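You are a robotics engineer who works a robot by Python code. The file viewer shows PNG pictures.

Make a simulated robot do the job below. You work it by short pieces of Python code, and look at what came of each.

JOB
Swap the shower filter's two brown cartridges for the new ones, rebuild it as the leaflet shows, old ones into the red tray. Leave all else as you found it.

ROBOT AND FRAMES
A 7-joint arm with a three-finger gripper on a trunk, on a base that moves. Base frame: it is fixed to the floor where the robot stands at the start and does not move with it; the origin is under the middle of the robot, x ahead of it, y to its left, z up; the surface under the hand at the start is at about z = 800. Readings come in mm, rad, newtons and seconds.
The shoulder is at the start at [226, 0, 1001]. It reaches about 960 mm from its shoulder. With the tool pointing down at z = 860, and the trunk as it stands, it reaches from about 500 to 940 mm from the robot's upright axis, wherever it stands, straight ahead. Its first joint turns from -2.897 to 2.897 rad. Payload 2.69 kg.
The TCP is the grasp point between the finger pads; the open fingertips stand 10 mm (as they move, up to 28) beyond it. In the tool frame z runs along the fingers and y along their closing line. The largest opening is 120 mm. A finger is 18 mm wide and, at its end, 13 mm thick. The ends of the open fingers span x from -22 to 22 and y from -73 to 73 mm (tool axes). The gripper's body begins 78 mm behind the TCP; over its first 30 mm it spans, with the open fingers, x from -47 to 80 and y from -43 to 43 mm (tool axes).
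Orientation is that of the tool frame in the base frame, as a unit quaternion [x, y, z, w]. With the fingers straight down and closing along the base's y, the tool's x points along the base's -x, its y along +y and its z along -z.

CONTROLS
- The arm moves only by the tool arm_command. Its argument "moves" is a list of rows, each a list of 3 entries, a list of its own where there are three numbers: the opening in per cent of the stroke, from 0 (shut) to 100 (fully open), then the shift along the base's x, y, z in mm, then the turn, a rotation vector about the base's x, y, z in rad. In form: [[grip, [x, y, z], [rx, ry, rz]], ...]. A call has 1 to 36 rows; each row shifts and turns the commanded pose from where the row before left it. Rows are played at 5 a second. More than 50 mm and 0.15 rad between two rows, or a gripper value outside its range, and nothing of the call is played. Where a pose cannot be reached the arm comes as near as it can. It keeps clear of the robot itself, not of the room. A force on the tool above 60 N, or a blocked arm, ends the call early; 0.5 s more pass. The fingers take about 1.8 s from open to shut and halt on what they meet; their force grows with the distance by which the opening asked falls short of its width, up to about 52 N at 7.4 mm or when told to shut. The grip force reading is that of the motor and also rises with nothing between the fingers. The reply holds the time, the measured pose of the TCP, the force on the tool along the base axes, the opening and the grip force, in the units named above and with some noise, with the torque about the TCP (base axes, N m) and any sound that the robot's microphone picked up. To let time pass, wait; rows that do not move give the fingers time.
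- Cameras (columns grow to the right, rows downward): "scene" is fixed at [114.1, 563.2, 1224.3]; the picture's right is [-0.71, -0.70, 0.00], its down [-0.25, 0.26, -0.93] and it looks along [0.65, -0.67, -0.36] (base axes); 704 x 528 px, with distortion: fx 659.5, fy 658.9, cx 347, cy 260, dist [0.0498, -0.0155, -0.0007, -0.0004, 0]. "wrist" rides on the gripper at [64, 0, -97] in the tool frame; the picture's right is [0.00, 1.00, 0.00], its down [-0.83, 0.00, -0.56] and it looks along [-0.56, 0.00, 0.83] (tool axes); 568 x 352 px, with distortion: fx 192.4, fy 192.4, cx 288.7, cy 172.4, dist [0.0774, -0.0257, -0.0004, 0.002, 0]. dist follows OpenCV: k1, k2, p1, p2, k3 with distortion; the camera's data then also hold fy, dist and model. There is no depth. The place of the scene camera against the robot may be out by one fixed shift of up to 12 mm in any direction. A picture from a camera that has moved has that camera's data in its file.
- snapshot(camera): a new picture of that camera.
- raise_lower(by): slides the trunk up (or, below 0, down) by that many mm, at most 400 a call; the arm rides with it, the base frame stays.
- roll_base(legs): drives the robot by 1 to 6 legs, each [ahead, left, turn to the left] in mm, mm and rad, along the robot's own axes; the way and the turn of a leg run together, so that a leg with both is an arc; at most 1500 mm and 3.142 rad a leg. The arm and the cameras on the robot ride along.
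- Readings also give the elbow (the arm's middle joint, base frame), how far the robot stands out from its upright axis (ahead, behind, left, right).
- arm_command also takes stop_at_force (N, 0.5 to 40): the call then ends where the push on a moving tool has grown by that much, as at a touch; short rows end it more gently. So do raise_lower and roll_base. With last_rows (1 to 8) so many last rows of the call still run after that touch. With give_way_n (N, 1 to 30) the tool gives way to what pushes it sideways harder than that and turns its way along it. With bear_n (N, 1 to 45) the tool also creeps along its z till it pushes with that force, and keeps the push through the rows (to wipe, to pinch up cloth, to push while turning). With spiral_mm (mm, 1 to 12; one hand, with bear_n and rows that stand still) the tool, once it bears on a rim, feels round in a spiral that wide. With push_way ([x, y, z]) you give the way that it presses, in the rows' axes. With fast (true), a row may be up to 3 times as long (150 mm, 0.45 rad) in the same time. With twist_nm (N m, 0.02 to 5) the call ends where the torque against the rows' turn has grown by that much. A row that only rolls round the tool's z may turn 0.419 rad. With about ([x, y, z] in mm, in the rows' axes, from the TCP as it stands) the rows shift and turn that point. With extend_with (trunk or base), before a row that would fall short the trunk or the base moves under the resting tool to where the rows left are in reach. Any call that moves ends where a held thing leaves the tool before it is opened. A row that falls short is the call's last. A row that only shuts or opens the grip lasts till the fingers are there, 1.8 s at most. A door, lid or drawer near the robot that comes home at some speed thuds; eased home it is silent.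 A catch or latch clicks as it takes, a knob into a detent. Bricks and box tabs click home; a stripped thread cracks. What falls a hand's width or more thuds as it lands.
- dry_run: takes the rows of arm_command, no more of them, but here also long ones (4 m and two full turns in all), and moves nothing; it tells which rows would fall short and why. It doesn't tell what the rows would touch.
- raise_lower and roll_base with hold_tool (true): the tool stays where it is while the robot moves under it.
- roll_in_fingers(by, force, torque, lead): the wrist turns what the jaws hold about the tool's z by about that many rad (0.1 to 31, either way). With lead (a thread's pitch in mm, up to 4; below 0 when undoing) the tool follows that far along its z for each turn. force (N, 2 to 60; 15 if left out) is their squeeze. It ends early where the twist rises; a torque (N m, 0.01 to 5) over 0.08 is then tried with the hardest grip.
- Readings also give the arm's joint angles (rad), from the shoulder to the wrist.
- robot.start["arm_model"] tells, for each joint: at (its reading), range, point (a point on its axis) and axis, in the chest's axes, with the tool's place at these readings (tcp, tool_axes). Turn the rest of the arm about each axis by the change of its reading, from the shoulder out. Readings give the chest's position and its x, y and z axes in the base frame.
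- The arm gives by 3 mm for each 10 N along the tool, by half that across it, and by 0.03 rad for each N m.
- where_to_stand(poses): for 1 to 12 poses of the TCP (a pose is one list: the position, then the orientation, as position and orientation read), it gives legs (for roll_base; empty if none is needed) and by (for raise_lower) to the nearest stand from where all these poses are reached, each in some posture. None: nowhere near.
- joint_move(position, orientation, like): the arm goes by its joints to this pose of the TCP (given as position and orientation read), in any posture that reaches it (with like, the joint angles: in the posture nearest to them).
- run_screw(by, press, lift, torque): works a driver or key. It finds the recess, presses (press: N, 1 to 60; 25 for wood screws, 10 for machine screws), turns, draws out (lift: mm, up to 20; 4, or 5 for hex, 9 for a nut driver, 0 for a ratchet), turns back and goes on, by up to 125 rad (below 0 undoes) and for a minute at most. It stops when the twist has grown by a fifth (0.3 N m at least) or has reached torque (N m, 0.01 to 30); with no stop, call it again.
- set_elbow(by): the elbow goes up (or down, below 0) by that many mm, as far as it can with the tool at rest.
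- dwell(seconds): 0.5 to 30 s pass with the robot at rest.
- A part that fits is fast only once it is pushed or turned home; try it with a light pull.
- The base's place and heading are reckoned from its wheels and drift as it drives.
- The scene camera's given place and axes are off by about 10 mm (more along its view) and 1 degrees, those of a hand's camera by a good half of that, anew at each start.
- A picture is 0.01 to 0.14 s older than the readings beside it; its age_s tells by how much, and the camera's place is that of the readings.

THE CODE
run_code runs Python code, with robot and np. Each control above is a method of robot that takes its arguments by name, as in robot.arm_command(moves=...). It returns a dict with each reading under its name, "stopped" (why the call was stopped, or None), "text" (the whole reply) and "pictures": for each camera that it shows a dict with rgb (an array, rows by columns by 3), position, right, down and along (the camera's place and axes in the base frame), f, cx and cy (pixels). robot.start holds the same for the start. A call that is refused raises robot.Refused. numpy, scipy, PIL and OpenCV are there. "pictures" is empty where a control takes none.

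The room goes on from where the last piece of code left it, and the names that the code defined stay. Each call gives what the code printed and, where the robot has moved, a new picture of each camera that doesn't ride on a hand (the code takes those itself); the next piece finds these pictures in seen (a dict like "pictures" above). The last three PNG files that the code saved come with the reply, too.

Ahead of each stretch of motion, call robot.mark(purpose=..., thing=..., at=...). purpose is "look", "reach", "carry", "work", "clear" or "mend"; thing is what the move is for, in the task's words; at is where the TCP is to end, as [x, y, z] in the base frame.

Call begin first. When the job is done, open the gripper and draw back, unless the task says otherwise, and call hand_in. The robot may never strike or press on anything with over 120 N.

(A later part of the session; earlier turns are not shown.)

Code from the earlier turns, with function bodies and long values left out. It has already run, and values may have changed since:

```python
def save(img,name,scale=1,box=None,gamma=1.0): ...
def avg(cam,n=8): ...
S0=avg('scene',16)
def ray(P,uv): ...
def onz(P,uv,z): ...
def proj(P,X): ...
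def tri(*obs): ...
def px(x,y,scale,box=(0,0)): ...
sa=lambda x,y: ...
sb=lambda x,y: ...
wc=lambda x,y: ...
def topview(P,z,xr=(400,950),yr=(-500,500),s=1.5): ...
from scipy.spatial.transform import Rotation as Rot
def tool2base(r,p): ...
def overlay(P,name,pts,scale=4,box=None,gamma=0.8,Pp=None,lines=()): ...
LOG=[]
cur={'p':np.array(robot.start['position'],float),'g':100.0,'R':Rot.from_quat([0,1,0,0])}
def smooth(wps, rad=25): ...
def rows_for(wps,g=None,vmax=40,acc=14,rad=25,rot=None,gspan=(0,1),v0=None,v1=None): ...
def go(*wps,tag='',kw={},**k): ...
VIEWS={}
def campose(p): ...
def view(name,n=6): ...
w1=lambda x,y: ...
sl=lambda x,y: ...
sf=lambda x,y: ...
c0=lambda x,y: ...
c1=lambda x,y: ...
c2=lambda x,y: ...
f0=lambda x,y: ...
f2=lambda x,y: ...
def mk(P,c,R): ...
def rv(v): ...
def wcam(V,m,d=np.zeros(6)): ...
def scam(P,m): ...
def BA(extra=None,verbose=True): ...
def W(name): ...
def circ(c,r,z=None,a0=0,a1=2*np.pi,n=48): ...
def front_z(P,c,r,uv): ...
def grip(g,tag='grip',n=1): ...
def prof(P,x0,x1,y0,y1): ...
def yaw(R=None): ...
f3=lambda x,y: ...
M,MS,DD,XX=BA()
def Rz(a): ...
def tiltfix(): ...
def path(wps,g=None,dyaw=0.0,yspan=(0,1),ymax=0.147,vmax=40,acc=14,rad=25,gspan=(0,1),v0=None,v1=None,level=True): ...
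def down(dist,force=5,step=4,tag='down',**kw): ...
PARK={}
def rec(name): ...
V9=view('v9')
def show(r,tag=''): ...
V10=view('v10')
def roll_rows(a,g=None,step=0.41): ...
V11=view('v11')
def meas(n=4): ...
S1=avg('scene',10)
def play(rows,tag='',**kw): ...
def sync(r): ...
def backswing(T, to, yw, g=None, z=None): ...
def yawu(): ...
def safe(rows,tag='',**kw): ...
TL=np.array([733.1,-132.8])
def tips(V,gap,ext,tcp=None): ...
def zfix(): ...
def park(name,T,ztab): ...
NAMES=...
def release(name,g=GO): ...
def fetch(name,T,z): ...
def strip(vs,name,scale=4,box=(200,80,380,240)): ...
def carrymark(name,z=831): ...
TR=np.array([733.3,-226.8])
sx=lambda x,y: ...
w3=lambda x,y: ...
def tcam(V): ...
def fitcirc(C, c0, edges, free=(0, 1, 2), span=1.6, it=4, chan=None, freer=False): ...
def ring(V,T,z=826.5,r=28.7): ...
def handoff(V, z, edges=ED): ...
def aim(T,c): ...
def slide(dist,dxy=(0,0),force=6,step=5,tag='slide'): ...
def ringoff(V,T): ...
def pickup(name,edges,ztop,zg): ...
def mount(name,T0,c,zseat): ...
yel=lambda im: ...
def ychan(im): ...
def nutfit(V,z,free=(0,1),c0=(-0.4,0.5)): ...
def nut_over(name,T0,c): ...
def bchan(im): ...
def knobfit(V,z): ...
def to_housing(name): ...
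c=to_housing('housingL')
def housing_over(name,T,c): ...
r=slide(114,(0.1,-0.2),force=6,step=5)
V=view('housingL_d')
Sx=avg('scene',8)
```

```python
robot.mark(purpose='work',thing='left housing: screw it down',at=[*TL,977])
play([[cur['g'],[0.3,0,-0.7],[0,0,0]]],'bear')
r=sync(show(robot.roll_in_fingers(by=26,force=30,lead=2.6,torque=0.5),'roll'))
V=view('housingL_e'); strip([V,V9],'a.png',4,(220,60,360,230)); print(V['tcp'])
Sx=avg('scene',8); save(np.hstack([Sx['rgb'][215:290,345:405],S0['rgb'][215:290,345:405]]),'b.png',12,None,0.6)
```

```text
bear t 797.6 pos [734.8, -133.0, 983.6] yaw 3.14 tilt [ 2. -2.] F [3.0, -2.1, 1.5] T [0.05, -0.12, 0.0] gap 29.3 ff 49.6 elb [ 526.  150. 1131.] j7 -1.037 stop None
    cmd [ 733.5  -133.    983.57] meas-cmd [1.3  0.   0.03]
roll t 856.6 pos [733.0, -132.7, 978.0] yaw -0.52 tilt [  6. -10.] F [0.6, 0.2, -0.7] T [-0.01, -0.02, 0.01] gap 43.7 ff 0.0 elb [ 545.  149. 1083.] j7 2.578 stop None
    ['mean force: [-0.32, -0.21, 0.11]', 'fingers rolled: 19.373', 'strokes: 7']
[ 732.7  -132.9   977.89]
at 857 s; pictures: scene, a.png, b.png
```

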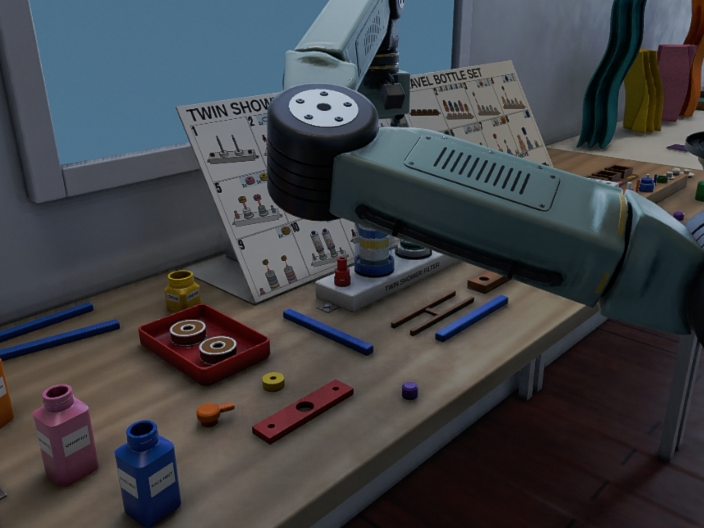

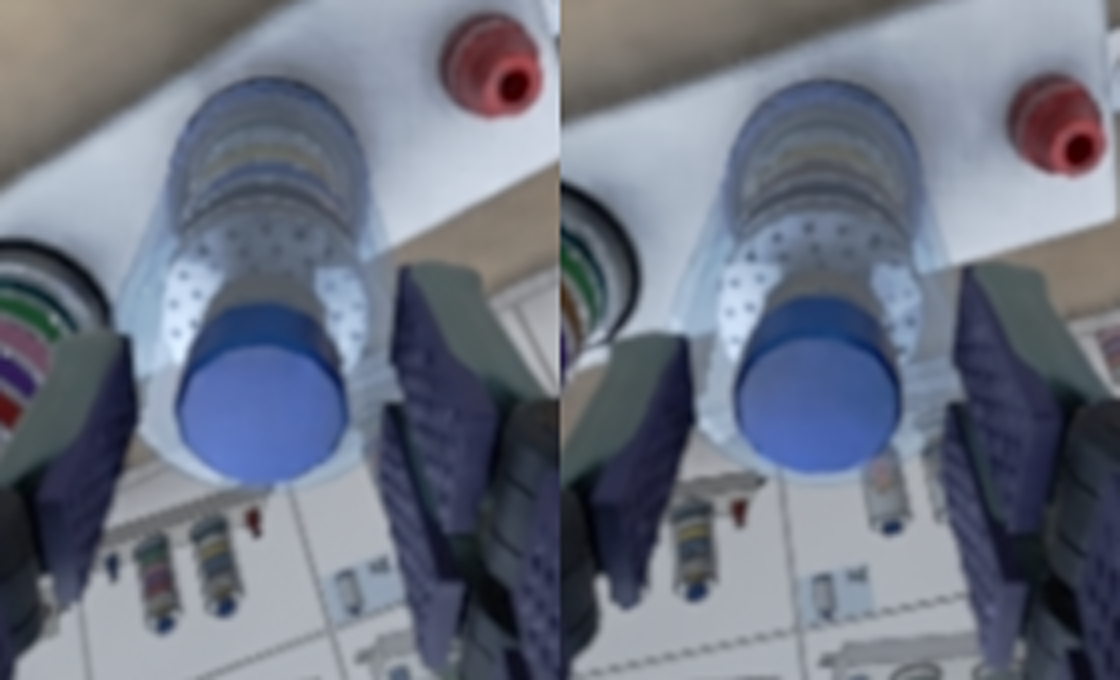

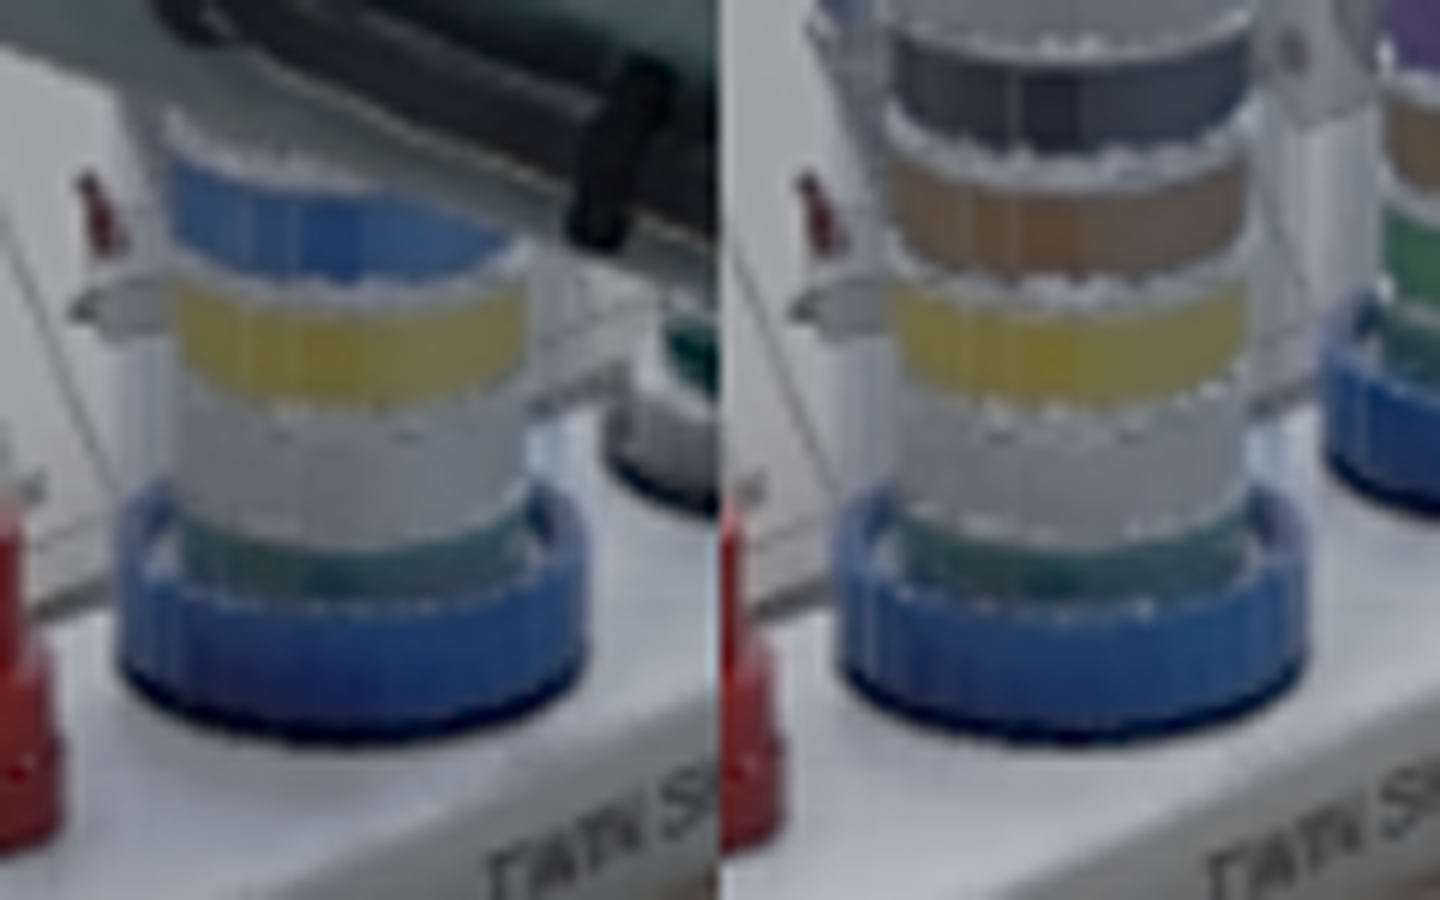

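```python
cur['g']=r['finger_gap']/1.2
play(backswing(TL,4.2,yawu(),z=978),'back')
r=sync(show(robot.roll_in_fingers(by=8,force=30,lead=2.6,torque=0.5),'roll'))
V=view('housingL_f'); strip([V,V9],'a.png',4,(220,60,360,230)); print(V['tcp'])
Sx=avg('scene',8); save(np.hstack([Sx['rgb'][215:290,345:405],S0['rgb'][215:290,345:405]]),'b.png',12,None,0.6)
for n,P in [('S0',S0),('now',Sx)]: print(n,prof(P,370,379,260,280)[:,2].round(0))
```

```text
back t 859.7 pos [732.8, -132.5, 977.9] yaw -2.09 tilt [2. 4.] F [-0.3, -0.1, -0.6] T [0.0, 0.01, 0.02] gap 43.7 ff 0.0 elb [ 516.  152. 1152.] j7 -2.072 stop None
    cmd [ 733.1 -132.8  978. ] meas-cmd [-0.3  0.3 -0.1]
roll t 878.4 pos [733.1, -132.6, 977.5] yaw -2.96 tilt [6. 1.] F [-0.4, -0.3, -0.1] T [0.0, 0.03, 0.01] gap 65.3 ff 0.0 elb [ 522.  156. 1134.] j7 -1.218 stop the twist at the wrist rose to the torque asked for
    ['mean force: [0.09, 0.14, -0.1]', 'fingers rolled: 1.885', 'strokes: 3']
[ 733.14 -132.67  976.61]
S0 [ 64.  40.  33.  29.  30.  48.  60.  57.  55.  53.  51.  49.  47.  44.  39.  25.  11.  50. 127. 134.]
now [61. 38. 32. 28. 29. 42. 53. 50. 49. 47. 45. 43. 41. 38. 33. 20.  8. 33. 86. 94.]
at 878 s; pictures: scene, a.png, b.png
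```

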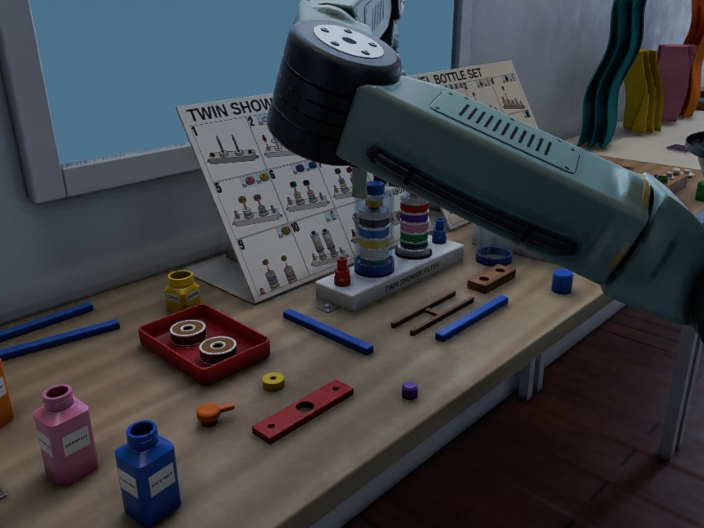

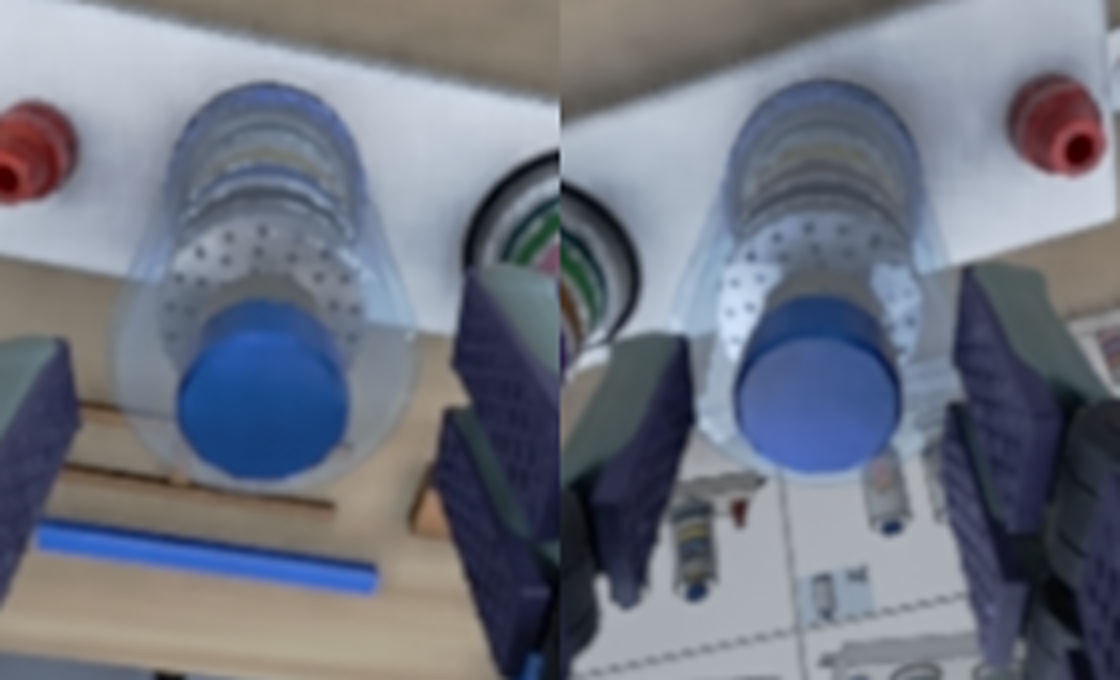

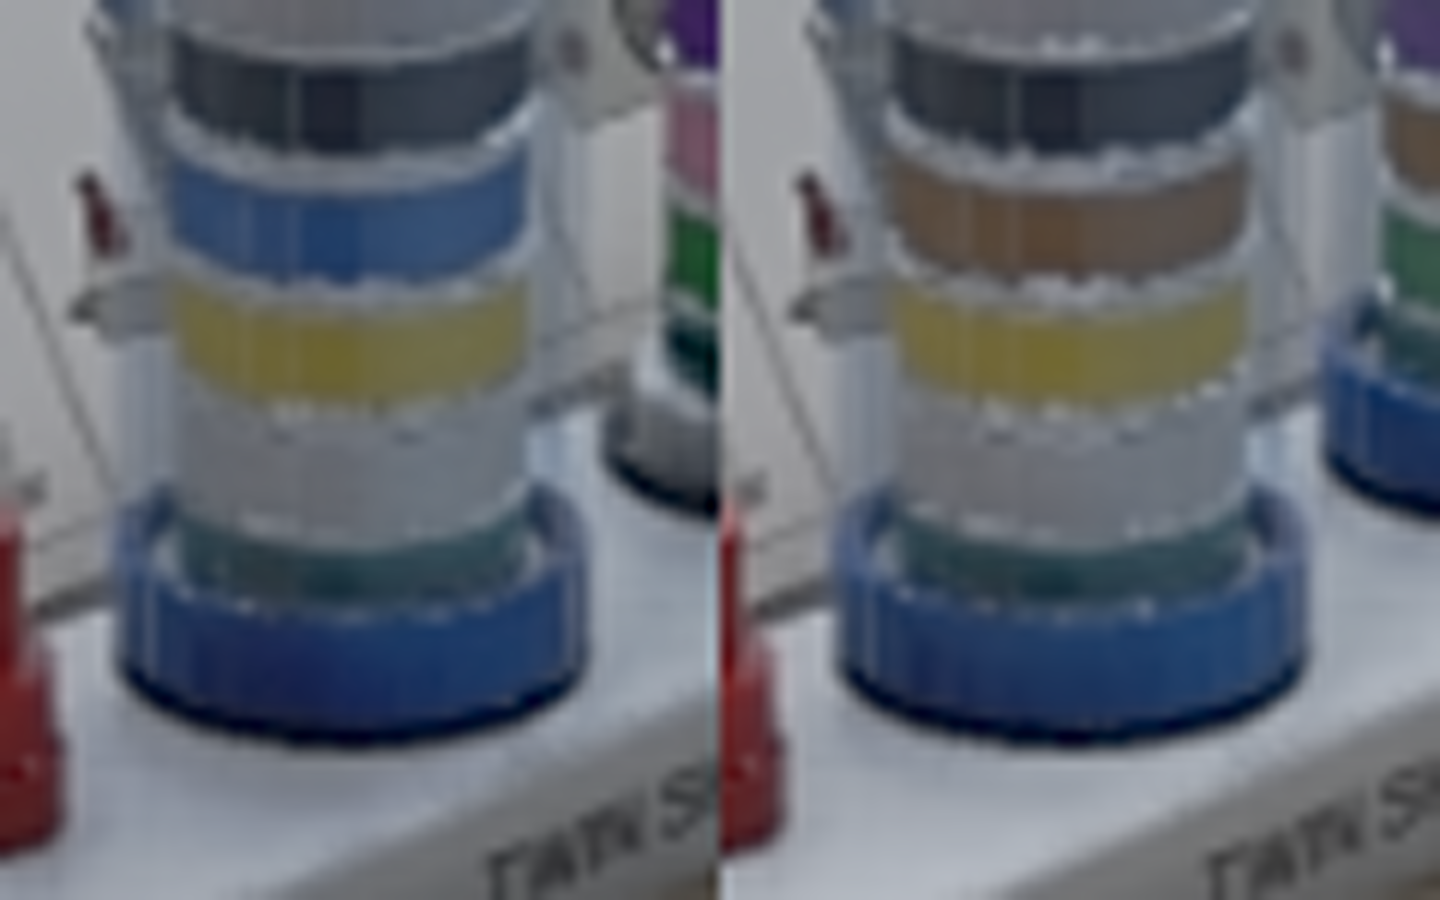

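```python
cur['g']=r['finger_gap']/1.2
PARK['housingR']['p'][:2]=[659.0,-344.6]
c=to_housing('housingR')
```

```text
reach t 880.9 pos [659.0, -345.2, 967.2] yaw -3.14 tilt [ 0. -6.] F [-0.2, 1.0, -0.1] T [0.0, -0.01, -0.01] gap 45.3 ff 0.1 elb [ 554.   -3. 1142.] j7 -1.382 stop None
    cmd [ 659.  -344.6  968. ] meas-cmd [ 0.  -0.6 -0.8]
(array([ 2.  ,  1.44, 39.  ]), array([14.16]), 48, 0.12) [ 658.9  -343.71  966.54]
at 881 s; pictures: scene, a.png
```

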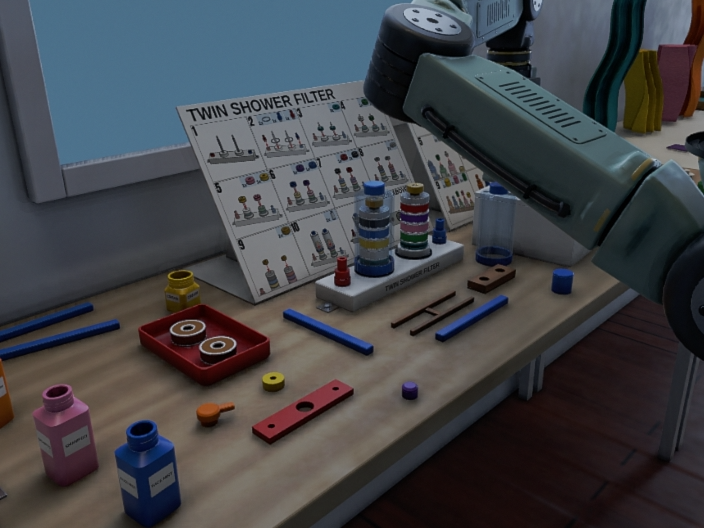

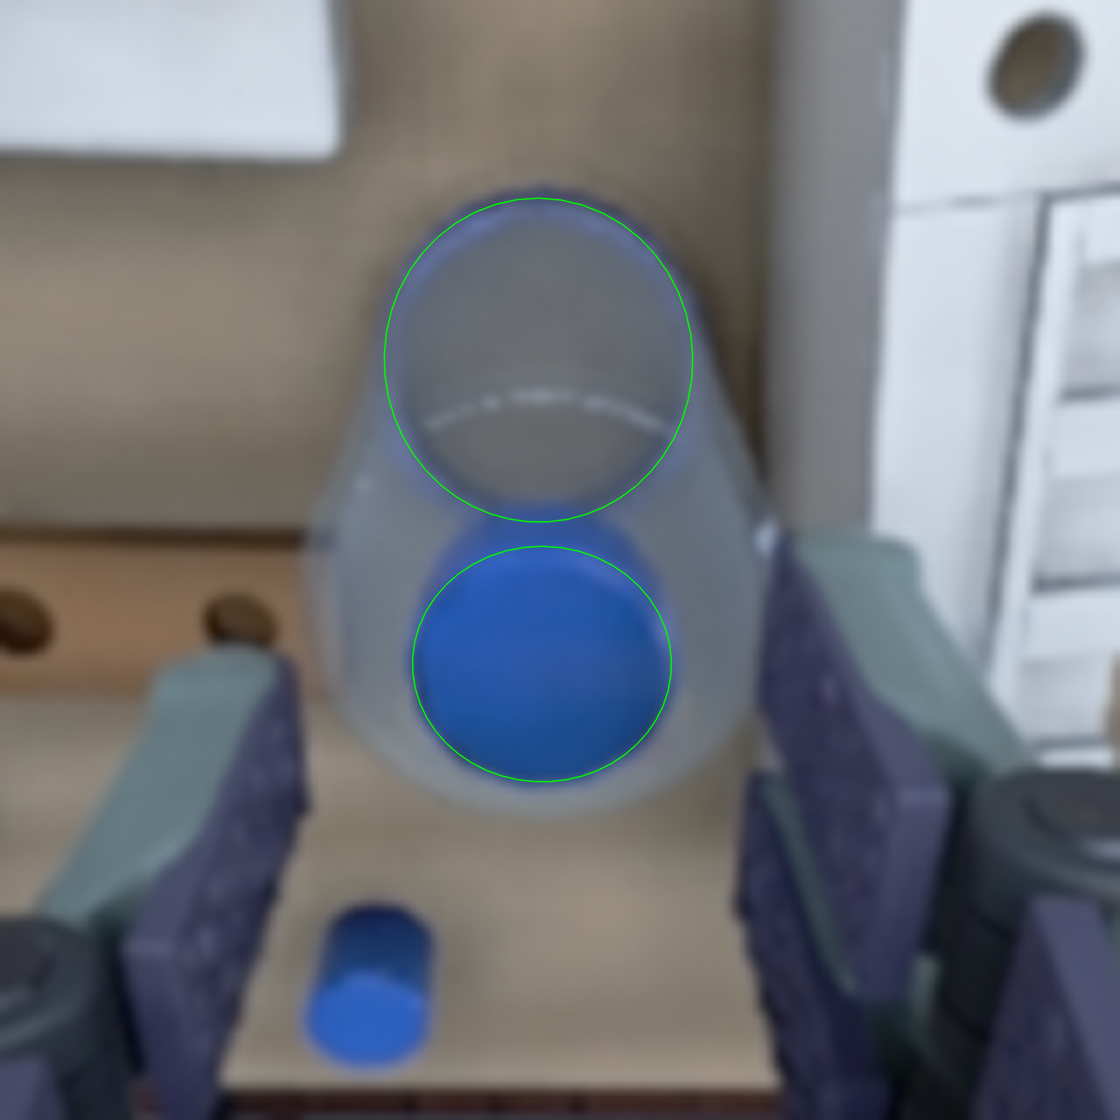

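```python
Rm=Rot.from_matrix([VIEWS['housingR_a']['R'],Rot.from_quat(LOG[-1]['orientation']).as_matrix(),cur['R'].as_matrix()]).mean(); print(Rm.as_matrix()[:,2]*1000)
cur['R']=Rm; cur['p'][2]-=0.7
_go=go
def go(*w,**k):
    k.setdefault('rot',tiltfix()); return _go(*w,**k)
V=housing_over('housingR',TR,c)
```

```text
[  -0.69   -3.29 -999.99]
lower t 881.8 pos [659.6, -346.2, 946.1] yaw 3.14 tilt [ 0. -0.] F [0.0, 0.0, 1.0] T [0.0, -0.01, 0.01] gap 40.1 ff 0.1 elb [ 562.    0. 1135.] j7 -1.388 stop None
    cmd [ 660.21 -345.74  946.2 ] meas-cmd [-0.61 -0.46 -0.1 ]
grip t 883.0 pos [659.6, -346.2, 946.2] yaw 3.14 tilt [ 0. -0.] F [0.0, -0.5, -0.1] T [0.02, 0.01, 0.0] gap 29.1 ff 49.4 elb [ 562.    0. 1135.] j7 -1.388 stop None
    ['mean force: [-0.11, -0.03, 0.05]']
    cmd [ 660.21 -345.74  946.2 ] meas-cmd [-0.61 -0.46  0.  ]
held (array([ 1.88, -0.02, 17.  ]), array([14.05]), 48, 0.11) (array([ 1.77,  0.16, 17.  ]), array([14.54]), 48, 0.14)
carry t 885.8 pos [733.3, -227.8, 1093.9] yaw 3.14 tilt [ 0. -0.] F [-0.2, -0.1, 0.3] T [-0.01, 0.0, -0.02] gap 29.1 ff 49.3 elb [ 536.   42. 1183.] j7 -1.025 stop None
    cmd [ 733.3 -226.8 1094. ] meas-cmd [ 0.  -1.  -0.1]
held (array([ 1.71,  0.25, 17.  ]), array([14.45]), 47, 0.14) [ 734.65 -227.1  1093.43]
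at 886 s; pictures: scene, a.png, b.png
```

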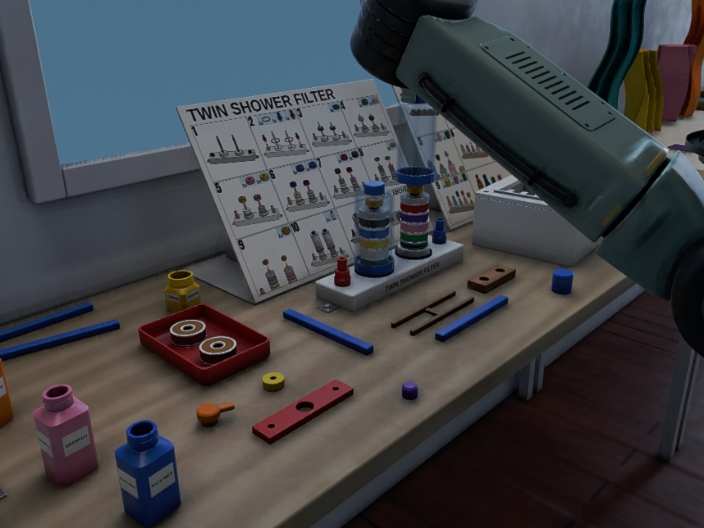

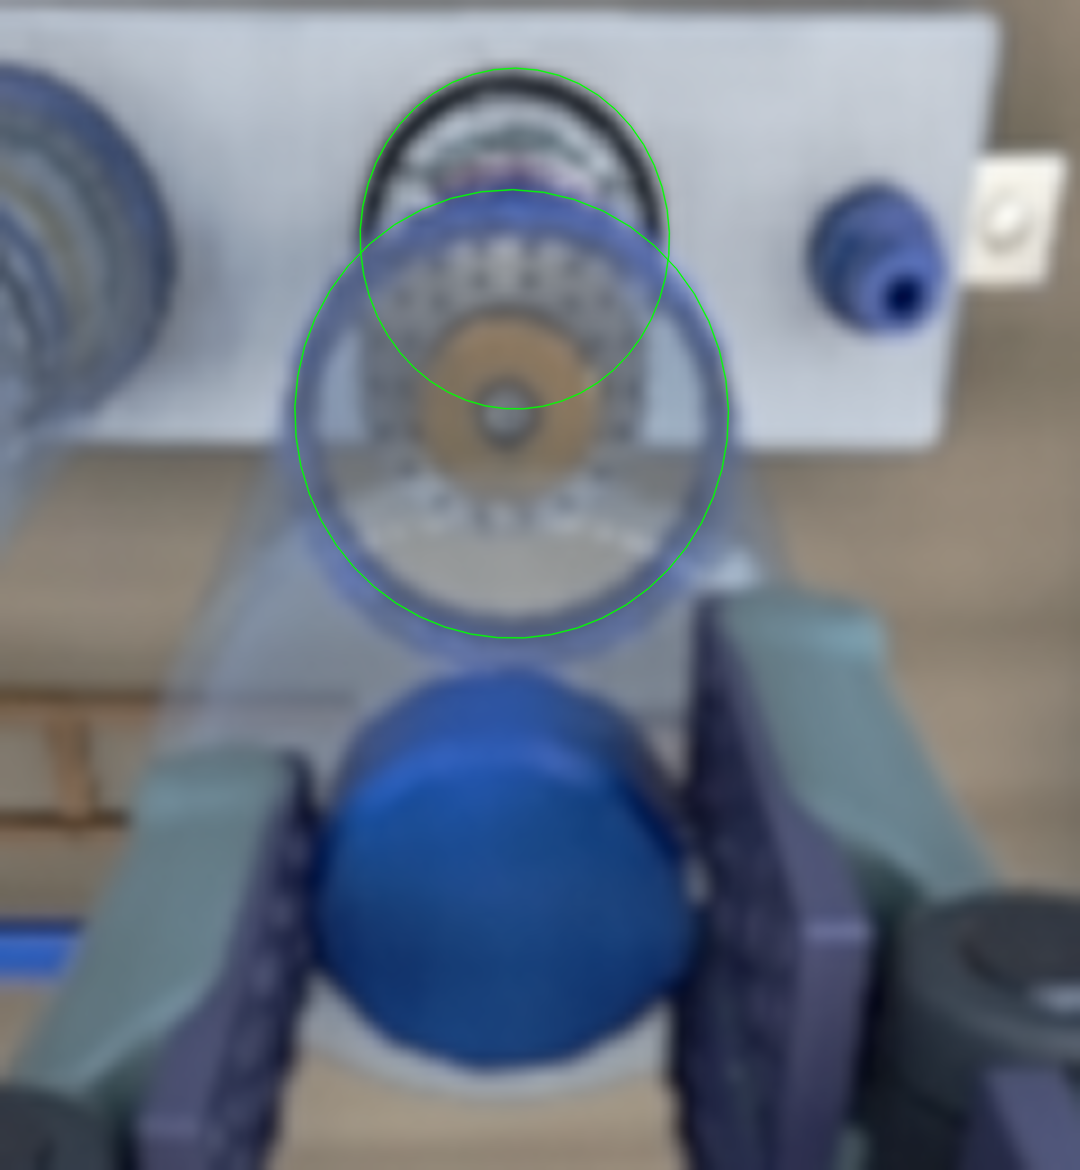

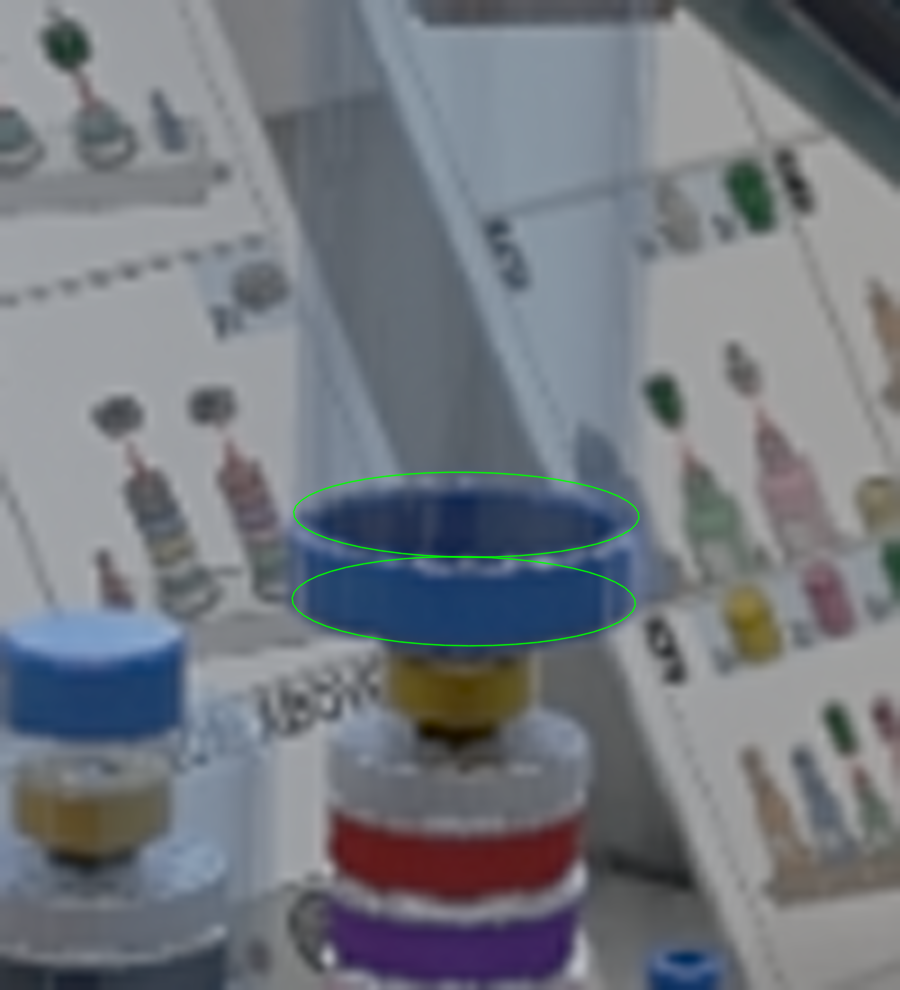

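```python
r=slide(114,(-1.4,0.3),force=6,step=5)
V=view('housingR_d'); strip([V,VIEWS['housingL_d']],'a.png',4,(220,60,360,230))
Sx=avg('scene',8); save(Sx,'b.png',9,(345,175,445,285),0.6)
```

```text
slide t 891.1 pos [733.6, -226.9, 984.9] yaw 3.14 tilt [ 4. -0.] F [2.1, -2.1, -0.7] T [0.0, -0.1, 0.03] gap 29.1 ff 48.5 elb [ 552.   76. 1142.] j7 -1.124 stop stopped in row 23: the force on the tool changed by as much as was asked; the commanded pose now lies on the row's line, as far along as the tool got
    cmd [ 731.9  -226.5   985.37]
at 891 s; pictures: scene, a.png, b.png
```

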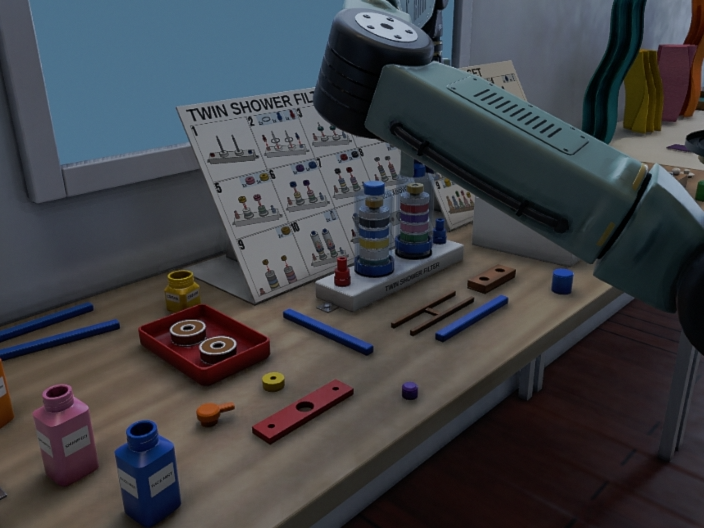

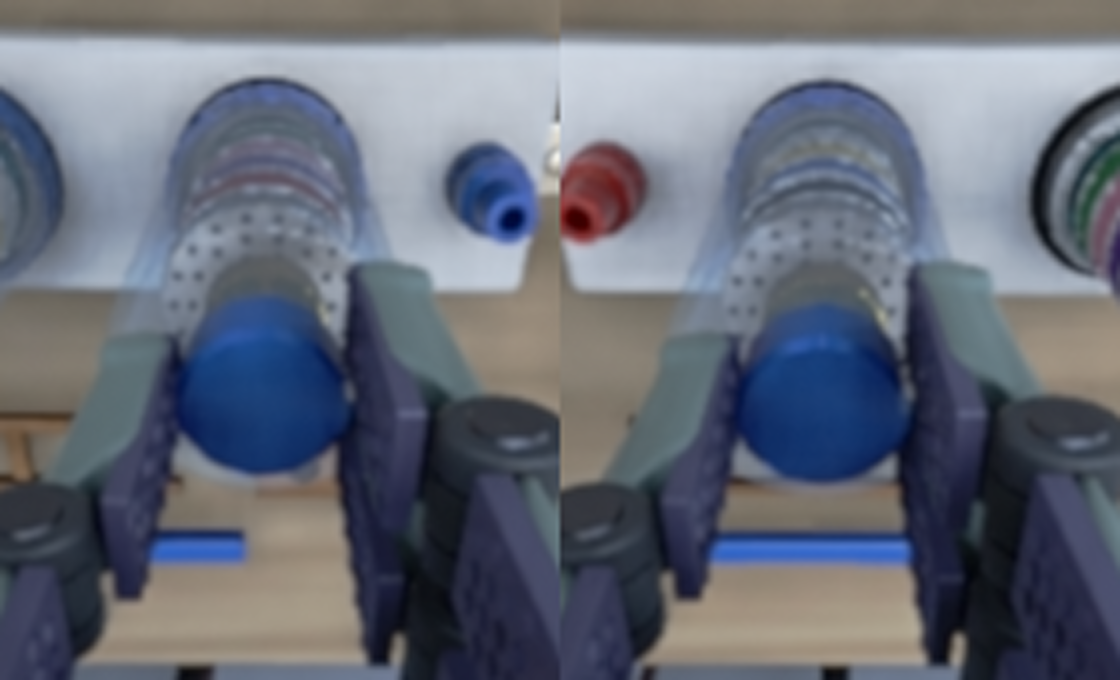

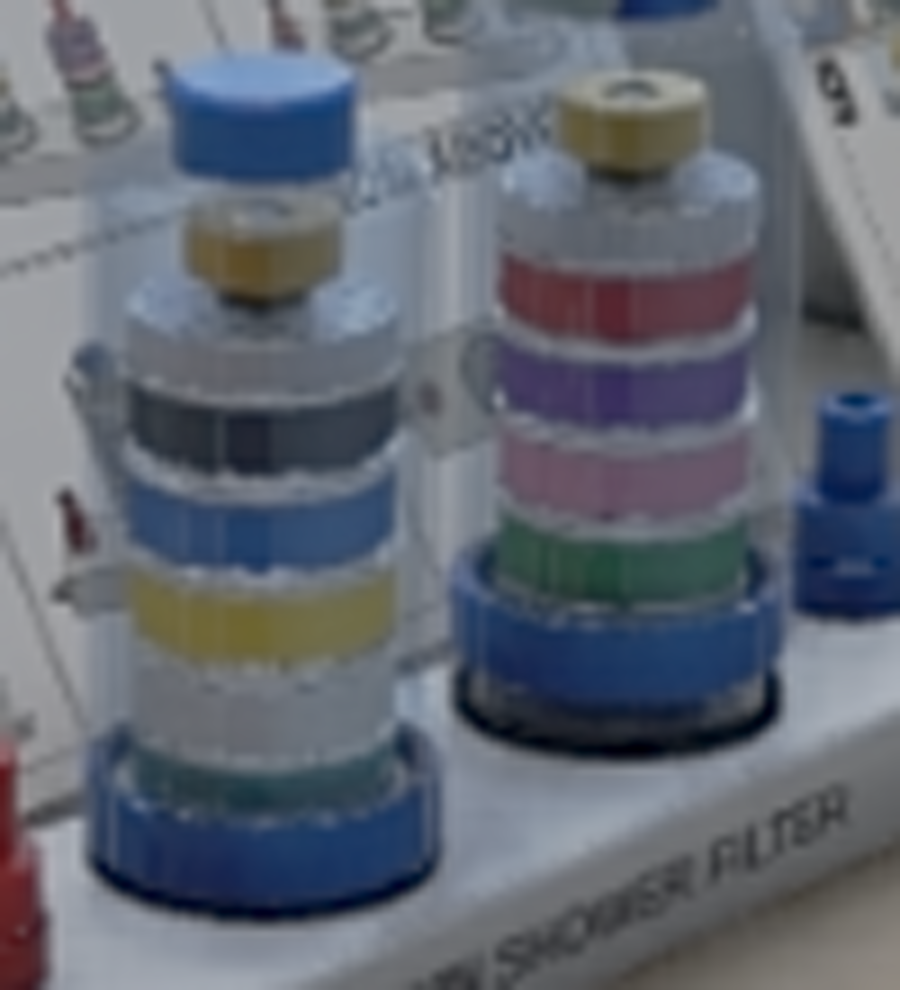

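```python
robot.mark(purpose='work',thing='right housing: screw it down',at=[*TR,977])
play([[cur['g'],[0.5,-0.3,-0.7],[0,0,0]]],'bear')
r=sync(show(robot.roll_in_fingers(by=26,force=30,lead=2.5,torque=0.5),'roll'))
V=view('housingR_e'); strip([V,VIEWS['housingL_e']],'a.png',4,(220,60,360,230)); print(V['tcp'])
Sx=avg('scene',8); save(np.hstack([Sx['rgb'][200:275,385:445],S0['rgb'][200:275,385:445]]),'b.png',12,None,0.6)
```

```text
bear t 891.3 pos [733.6, -226.9, 984.9] yaw 3.14 tilt [ 4. -0.] F [4.9, -1.2, 1.7] T [0.02, -0.03, -0.03] gap 29.1 ff 48.9 elb [ 552.   76. 1142.] j7 -1.124 stop None
    cmd [ 732.4  -226.8   984.67] meas-cmd [ 1.2  -0.1   0.23]
roll t 958.3 pos [733.1, -227.8, 977.1] yaw 0.70 tilt [ 4. -1.] F [-0.2, 0.7, 0.3] T [-0.04, 0.0, 0.0] gap 44.1 ff 0.1 elb [ 558.   75. 1118.] j7 1.288 stop the twist at the wrist rose to the torque asked for
    ['mean force: [0.15, -0.16, 0.06]', 'fingers rolled: 18.692', 'strokes: 8']
[ 733.04 -227.07  977.47]
at 958 s; pictures: scene, a.png, b.png
```

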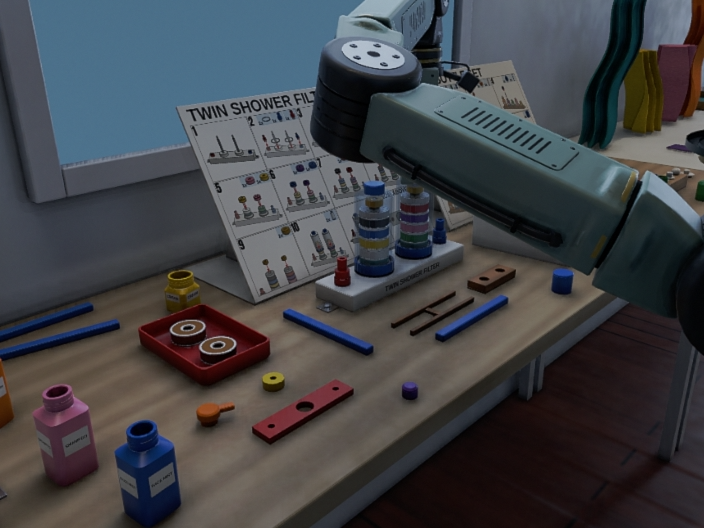

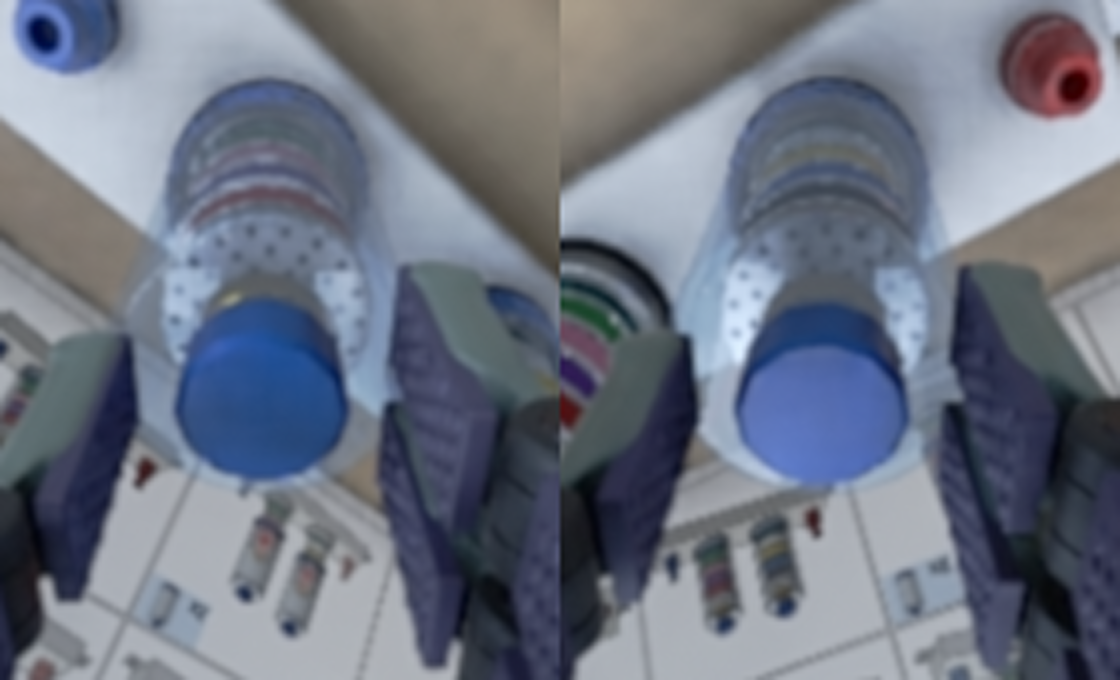

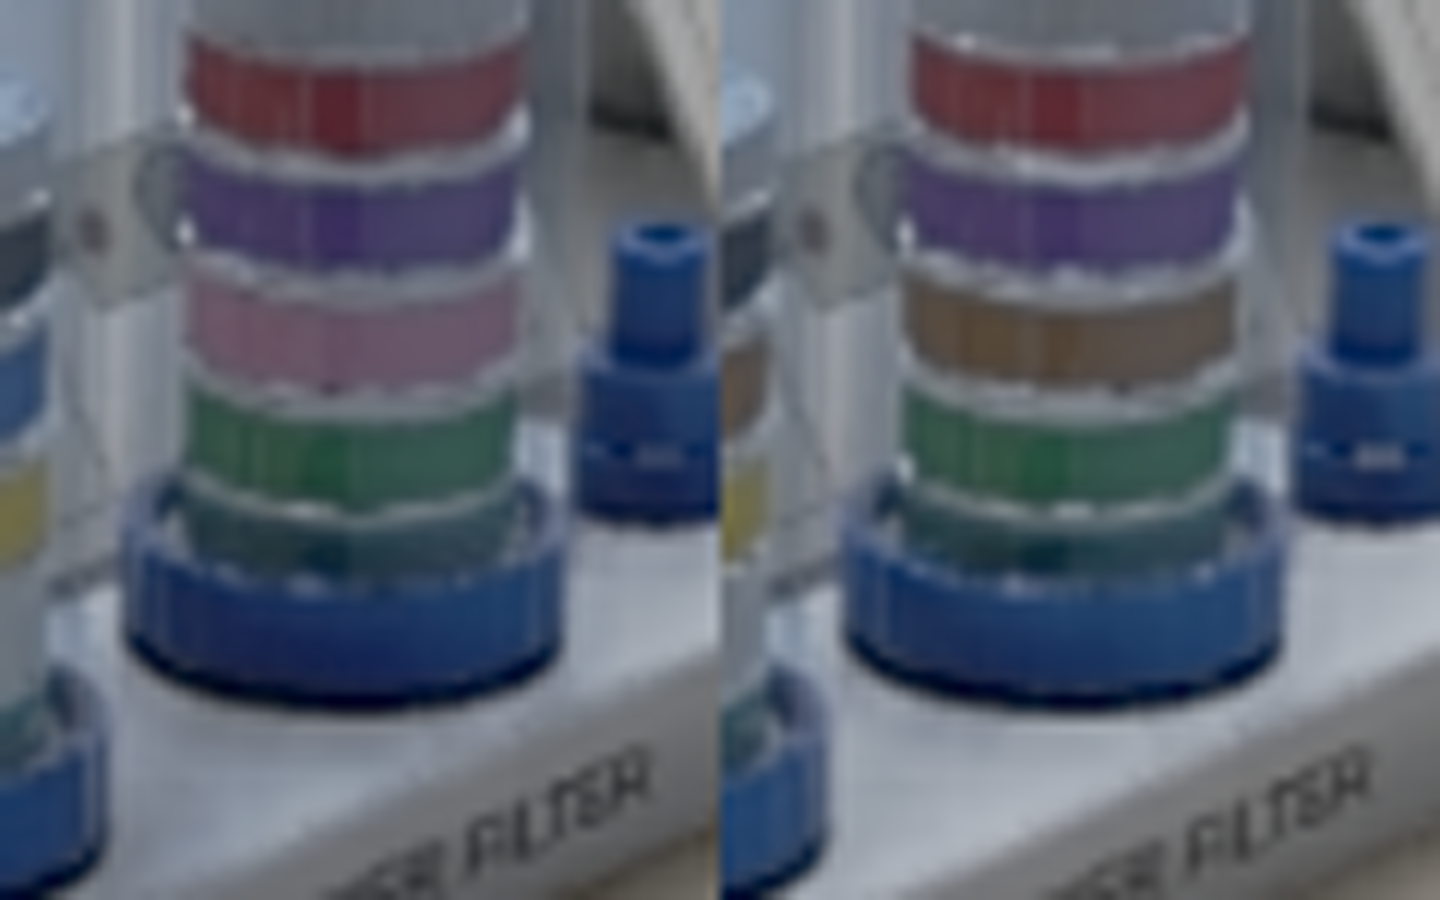

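```python
cur['g']=r['finger_gap']/1.2
robot.mark(purpose='clear',thing='shower filter',at=[500,-340,1044])
p=cur['p']
safe(path([(p[0],p[1],1044),(500,-340,1044)],g=100,dyaw=-yawu(),yspan=(0.15,0.9),gspan=(0.1,0.8),rad=[28],vmax=42,acc=12),'back')
SF=avg('scene',12); VF=view('final')
save(SF,'a.png',2,None,0.7)
save(np.hstack([SF['rgb'][160:295,325:455],S0['rgb'][160:295,325:455]]),'b.png',6.5,None,0.7)
d=np.abs(SF['rgb']-S0['rgb']).max(2); save(np.clip(np.dstack([d]*3)*4,0,255),'c.png',2)
for n,P in [('S0',S0),('now',SF)]: print(n,prof(P,370,379,260,280)[:,2].round(0),prof(P,410,418,243,263)[:,2].round(0))
```

```text
back t 960.8 pos [500.2, -339.8, 1044.2] yaw 0.00 tilt [ 0. -4.] F [-0.1, -0.4, -0.4] T [0.0, -0.03, 0.01] gap 120.1 ff 0.1 elb [ 550.   -0. 1159.] j7 1.328 stop None
    cmd [ 500. -340. 1044.] meas-cmd [0.2 0.2 0.2]
S0 [ 64.  40.  33.  29.  30.  48.  60.  57.  55.  53.  51.  49.  47.  44.  39.  25.  11.  50. 127. 134.] [ 64.  43.  28.  26.  32.  54.  63.  59.  58.  54.  51.  48.  45.  41.  30.  12.  46. 128. 131. 134.]
now [ 67.  41.  34.  32.  34.  47.  56.  56.  55.  53.  51.  49.  47.  44.  39.  25.  11.  50. 126. 133.] [ 65.  43.  29.  25.  32.  58.  61.  56.  55.  53.  49.  47.  44.  40.  30.  12.  46. 129. 132. 134.]
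at 961 s; pictures: scene, a.png, b.png, c.png
```

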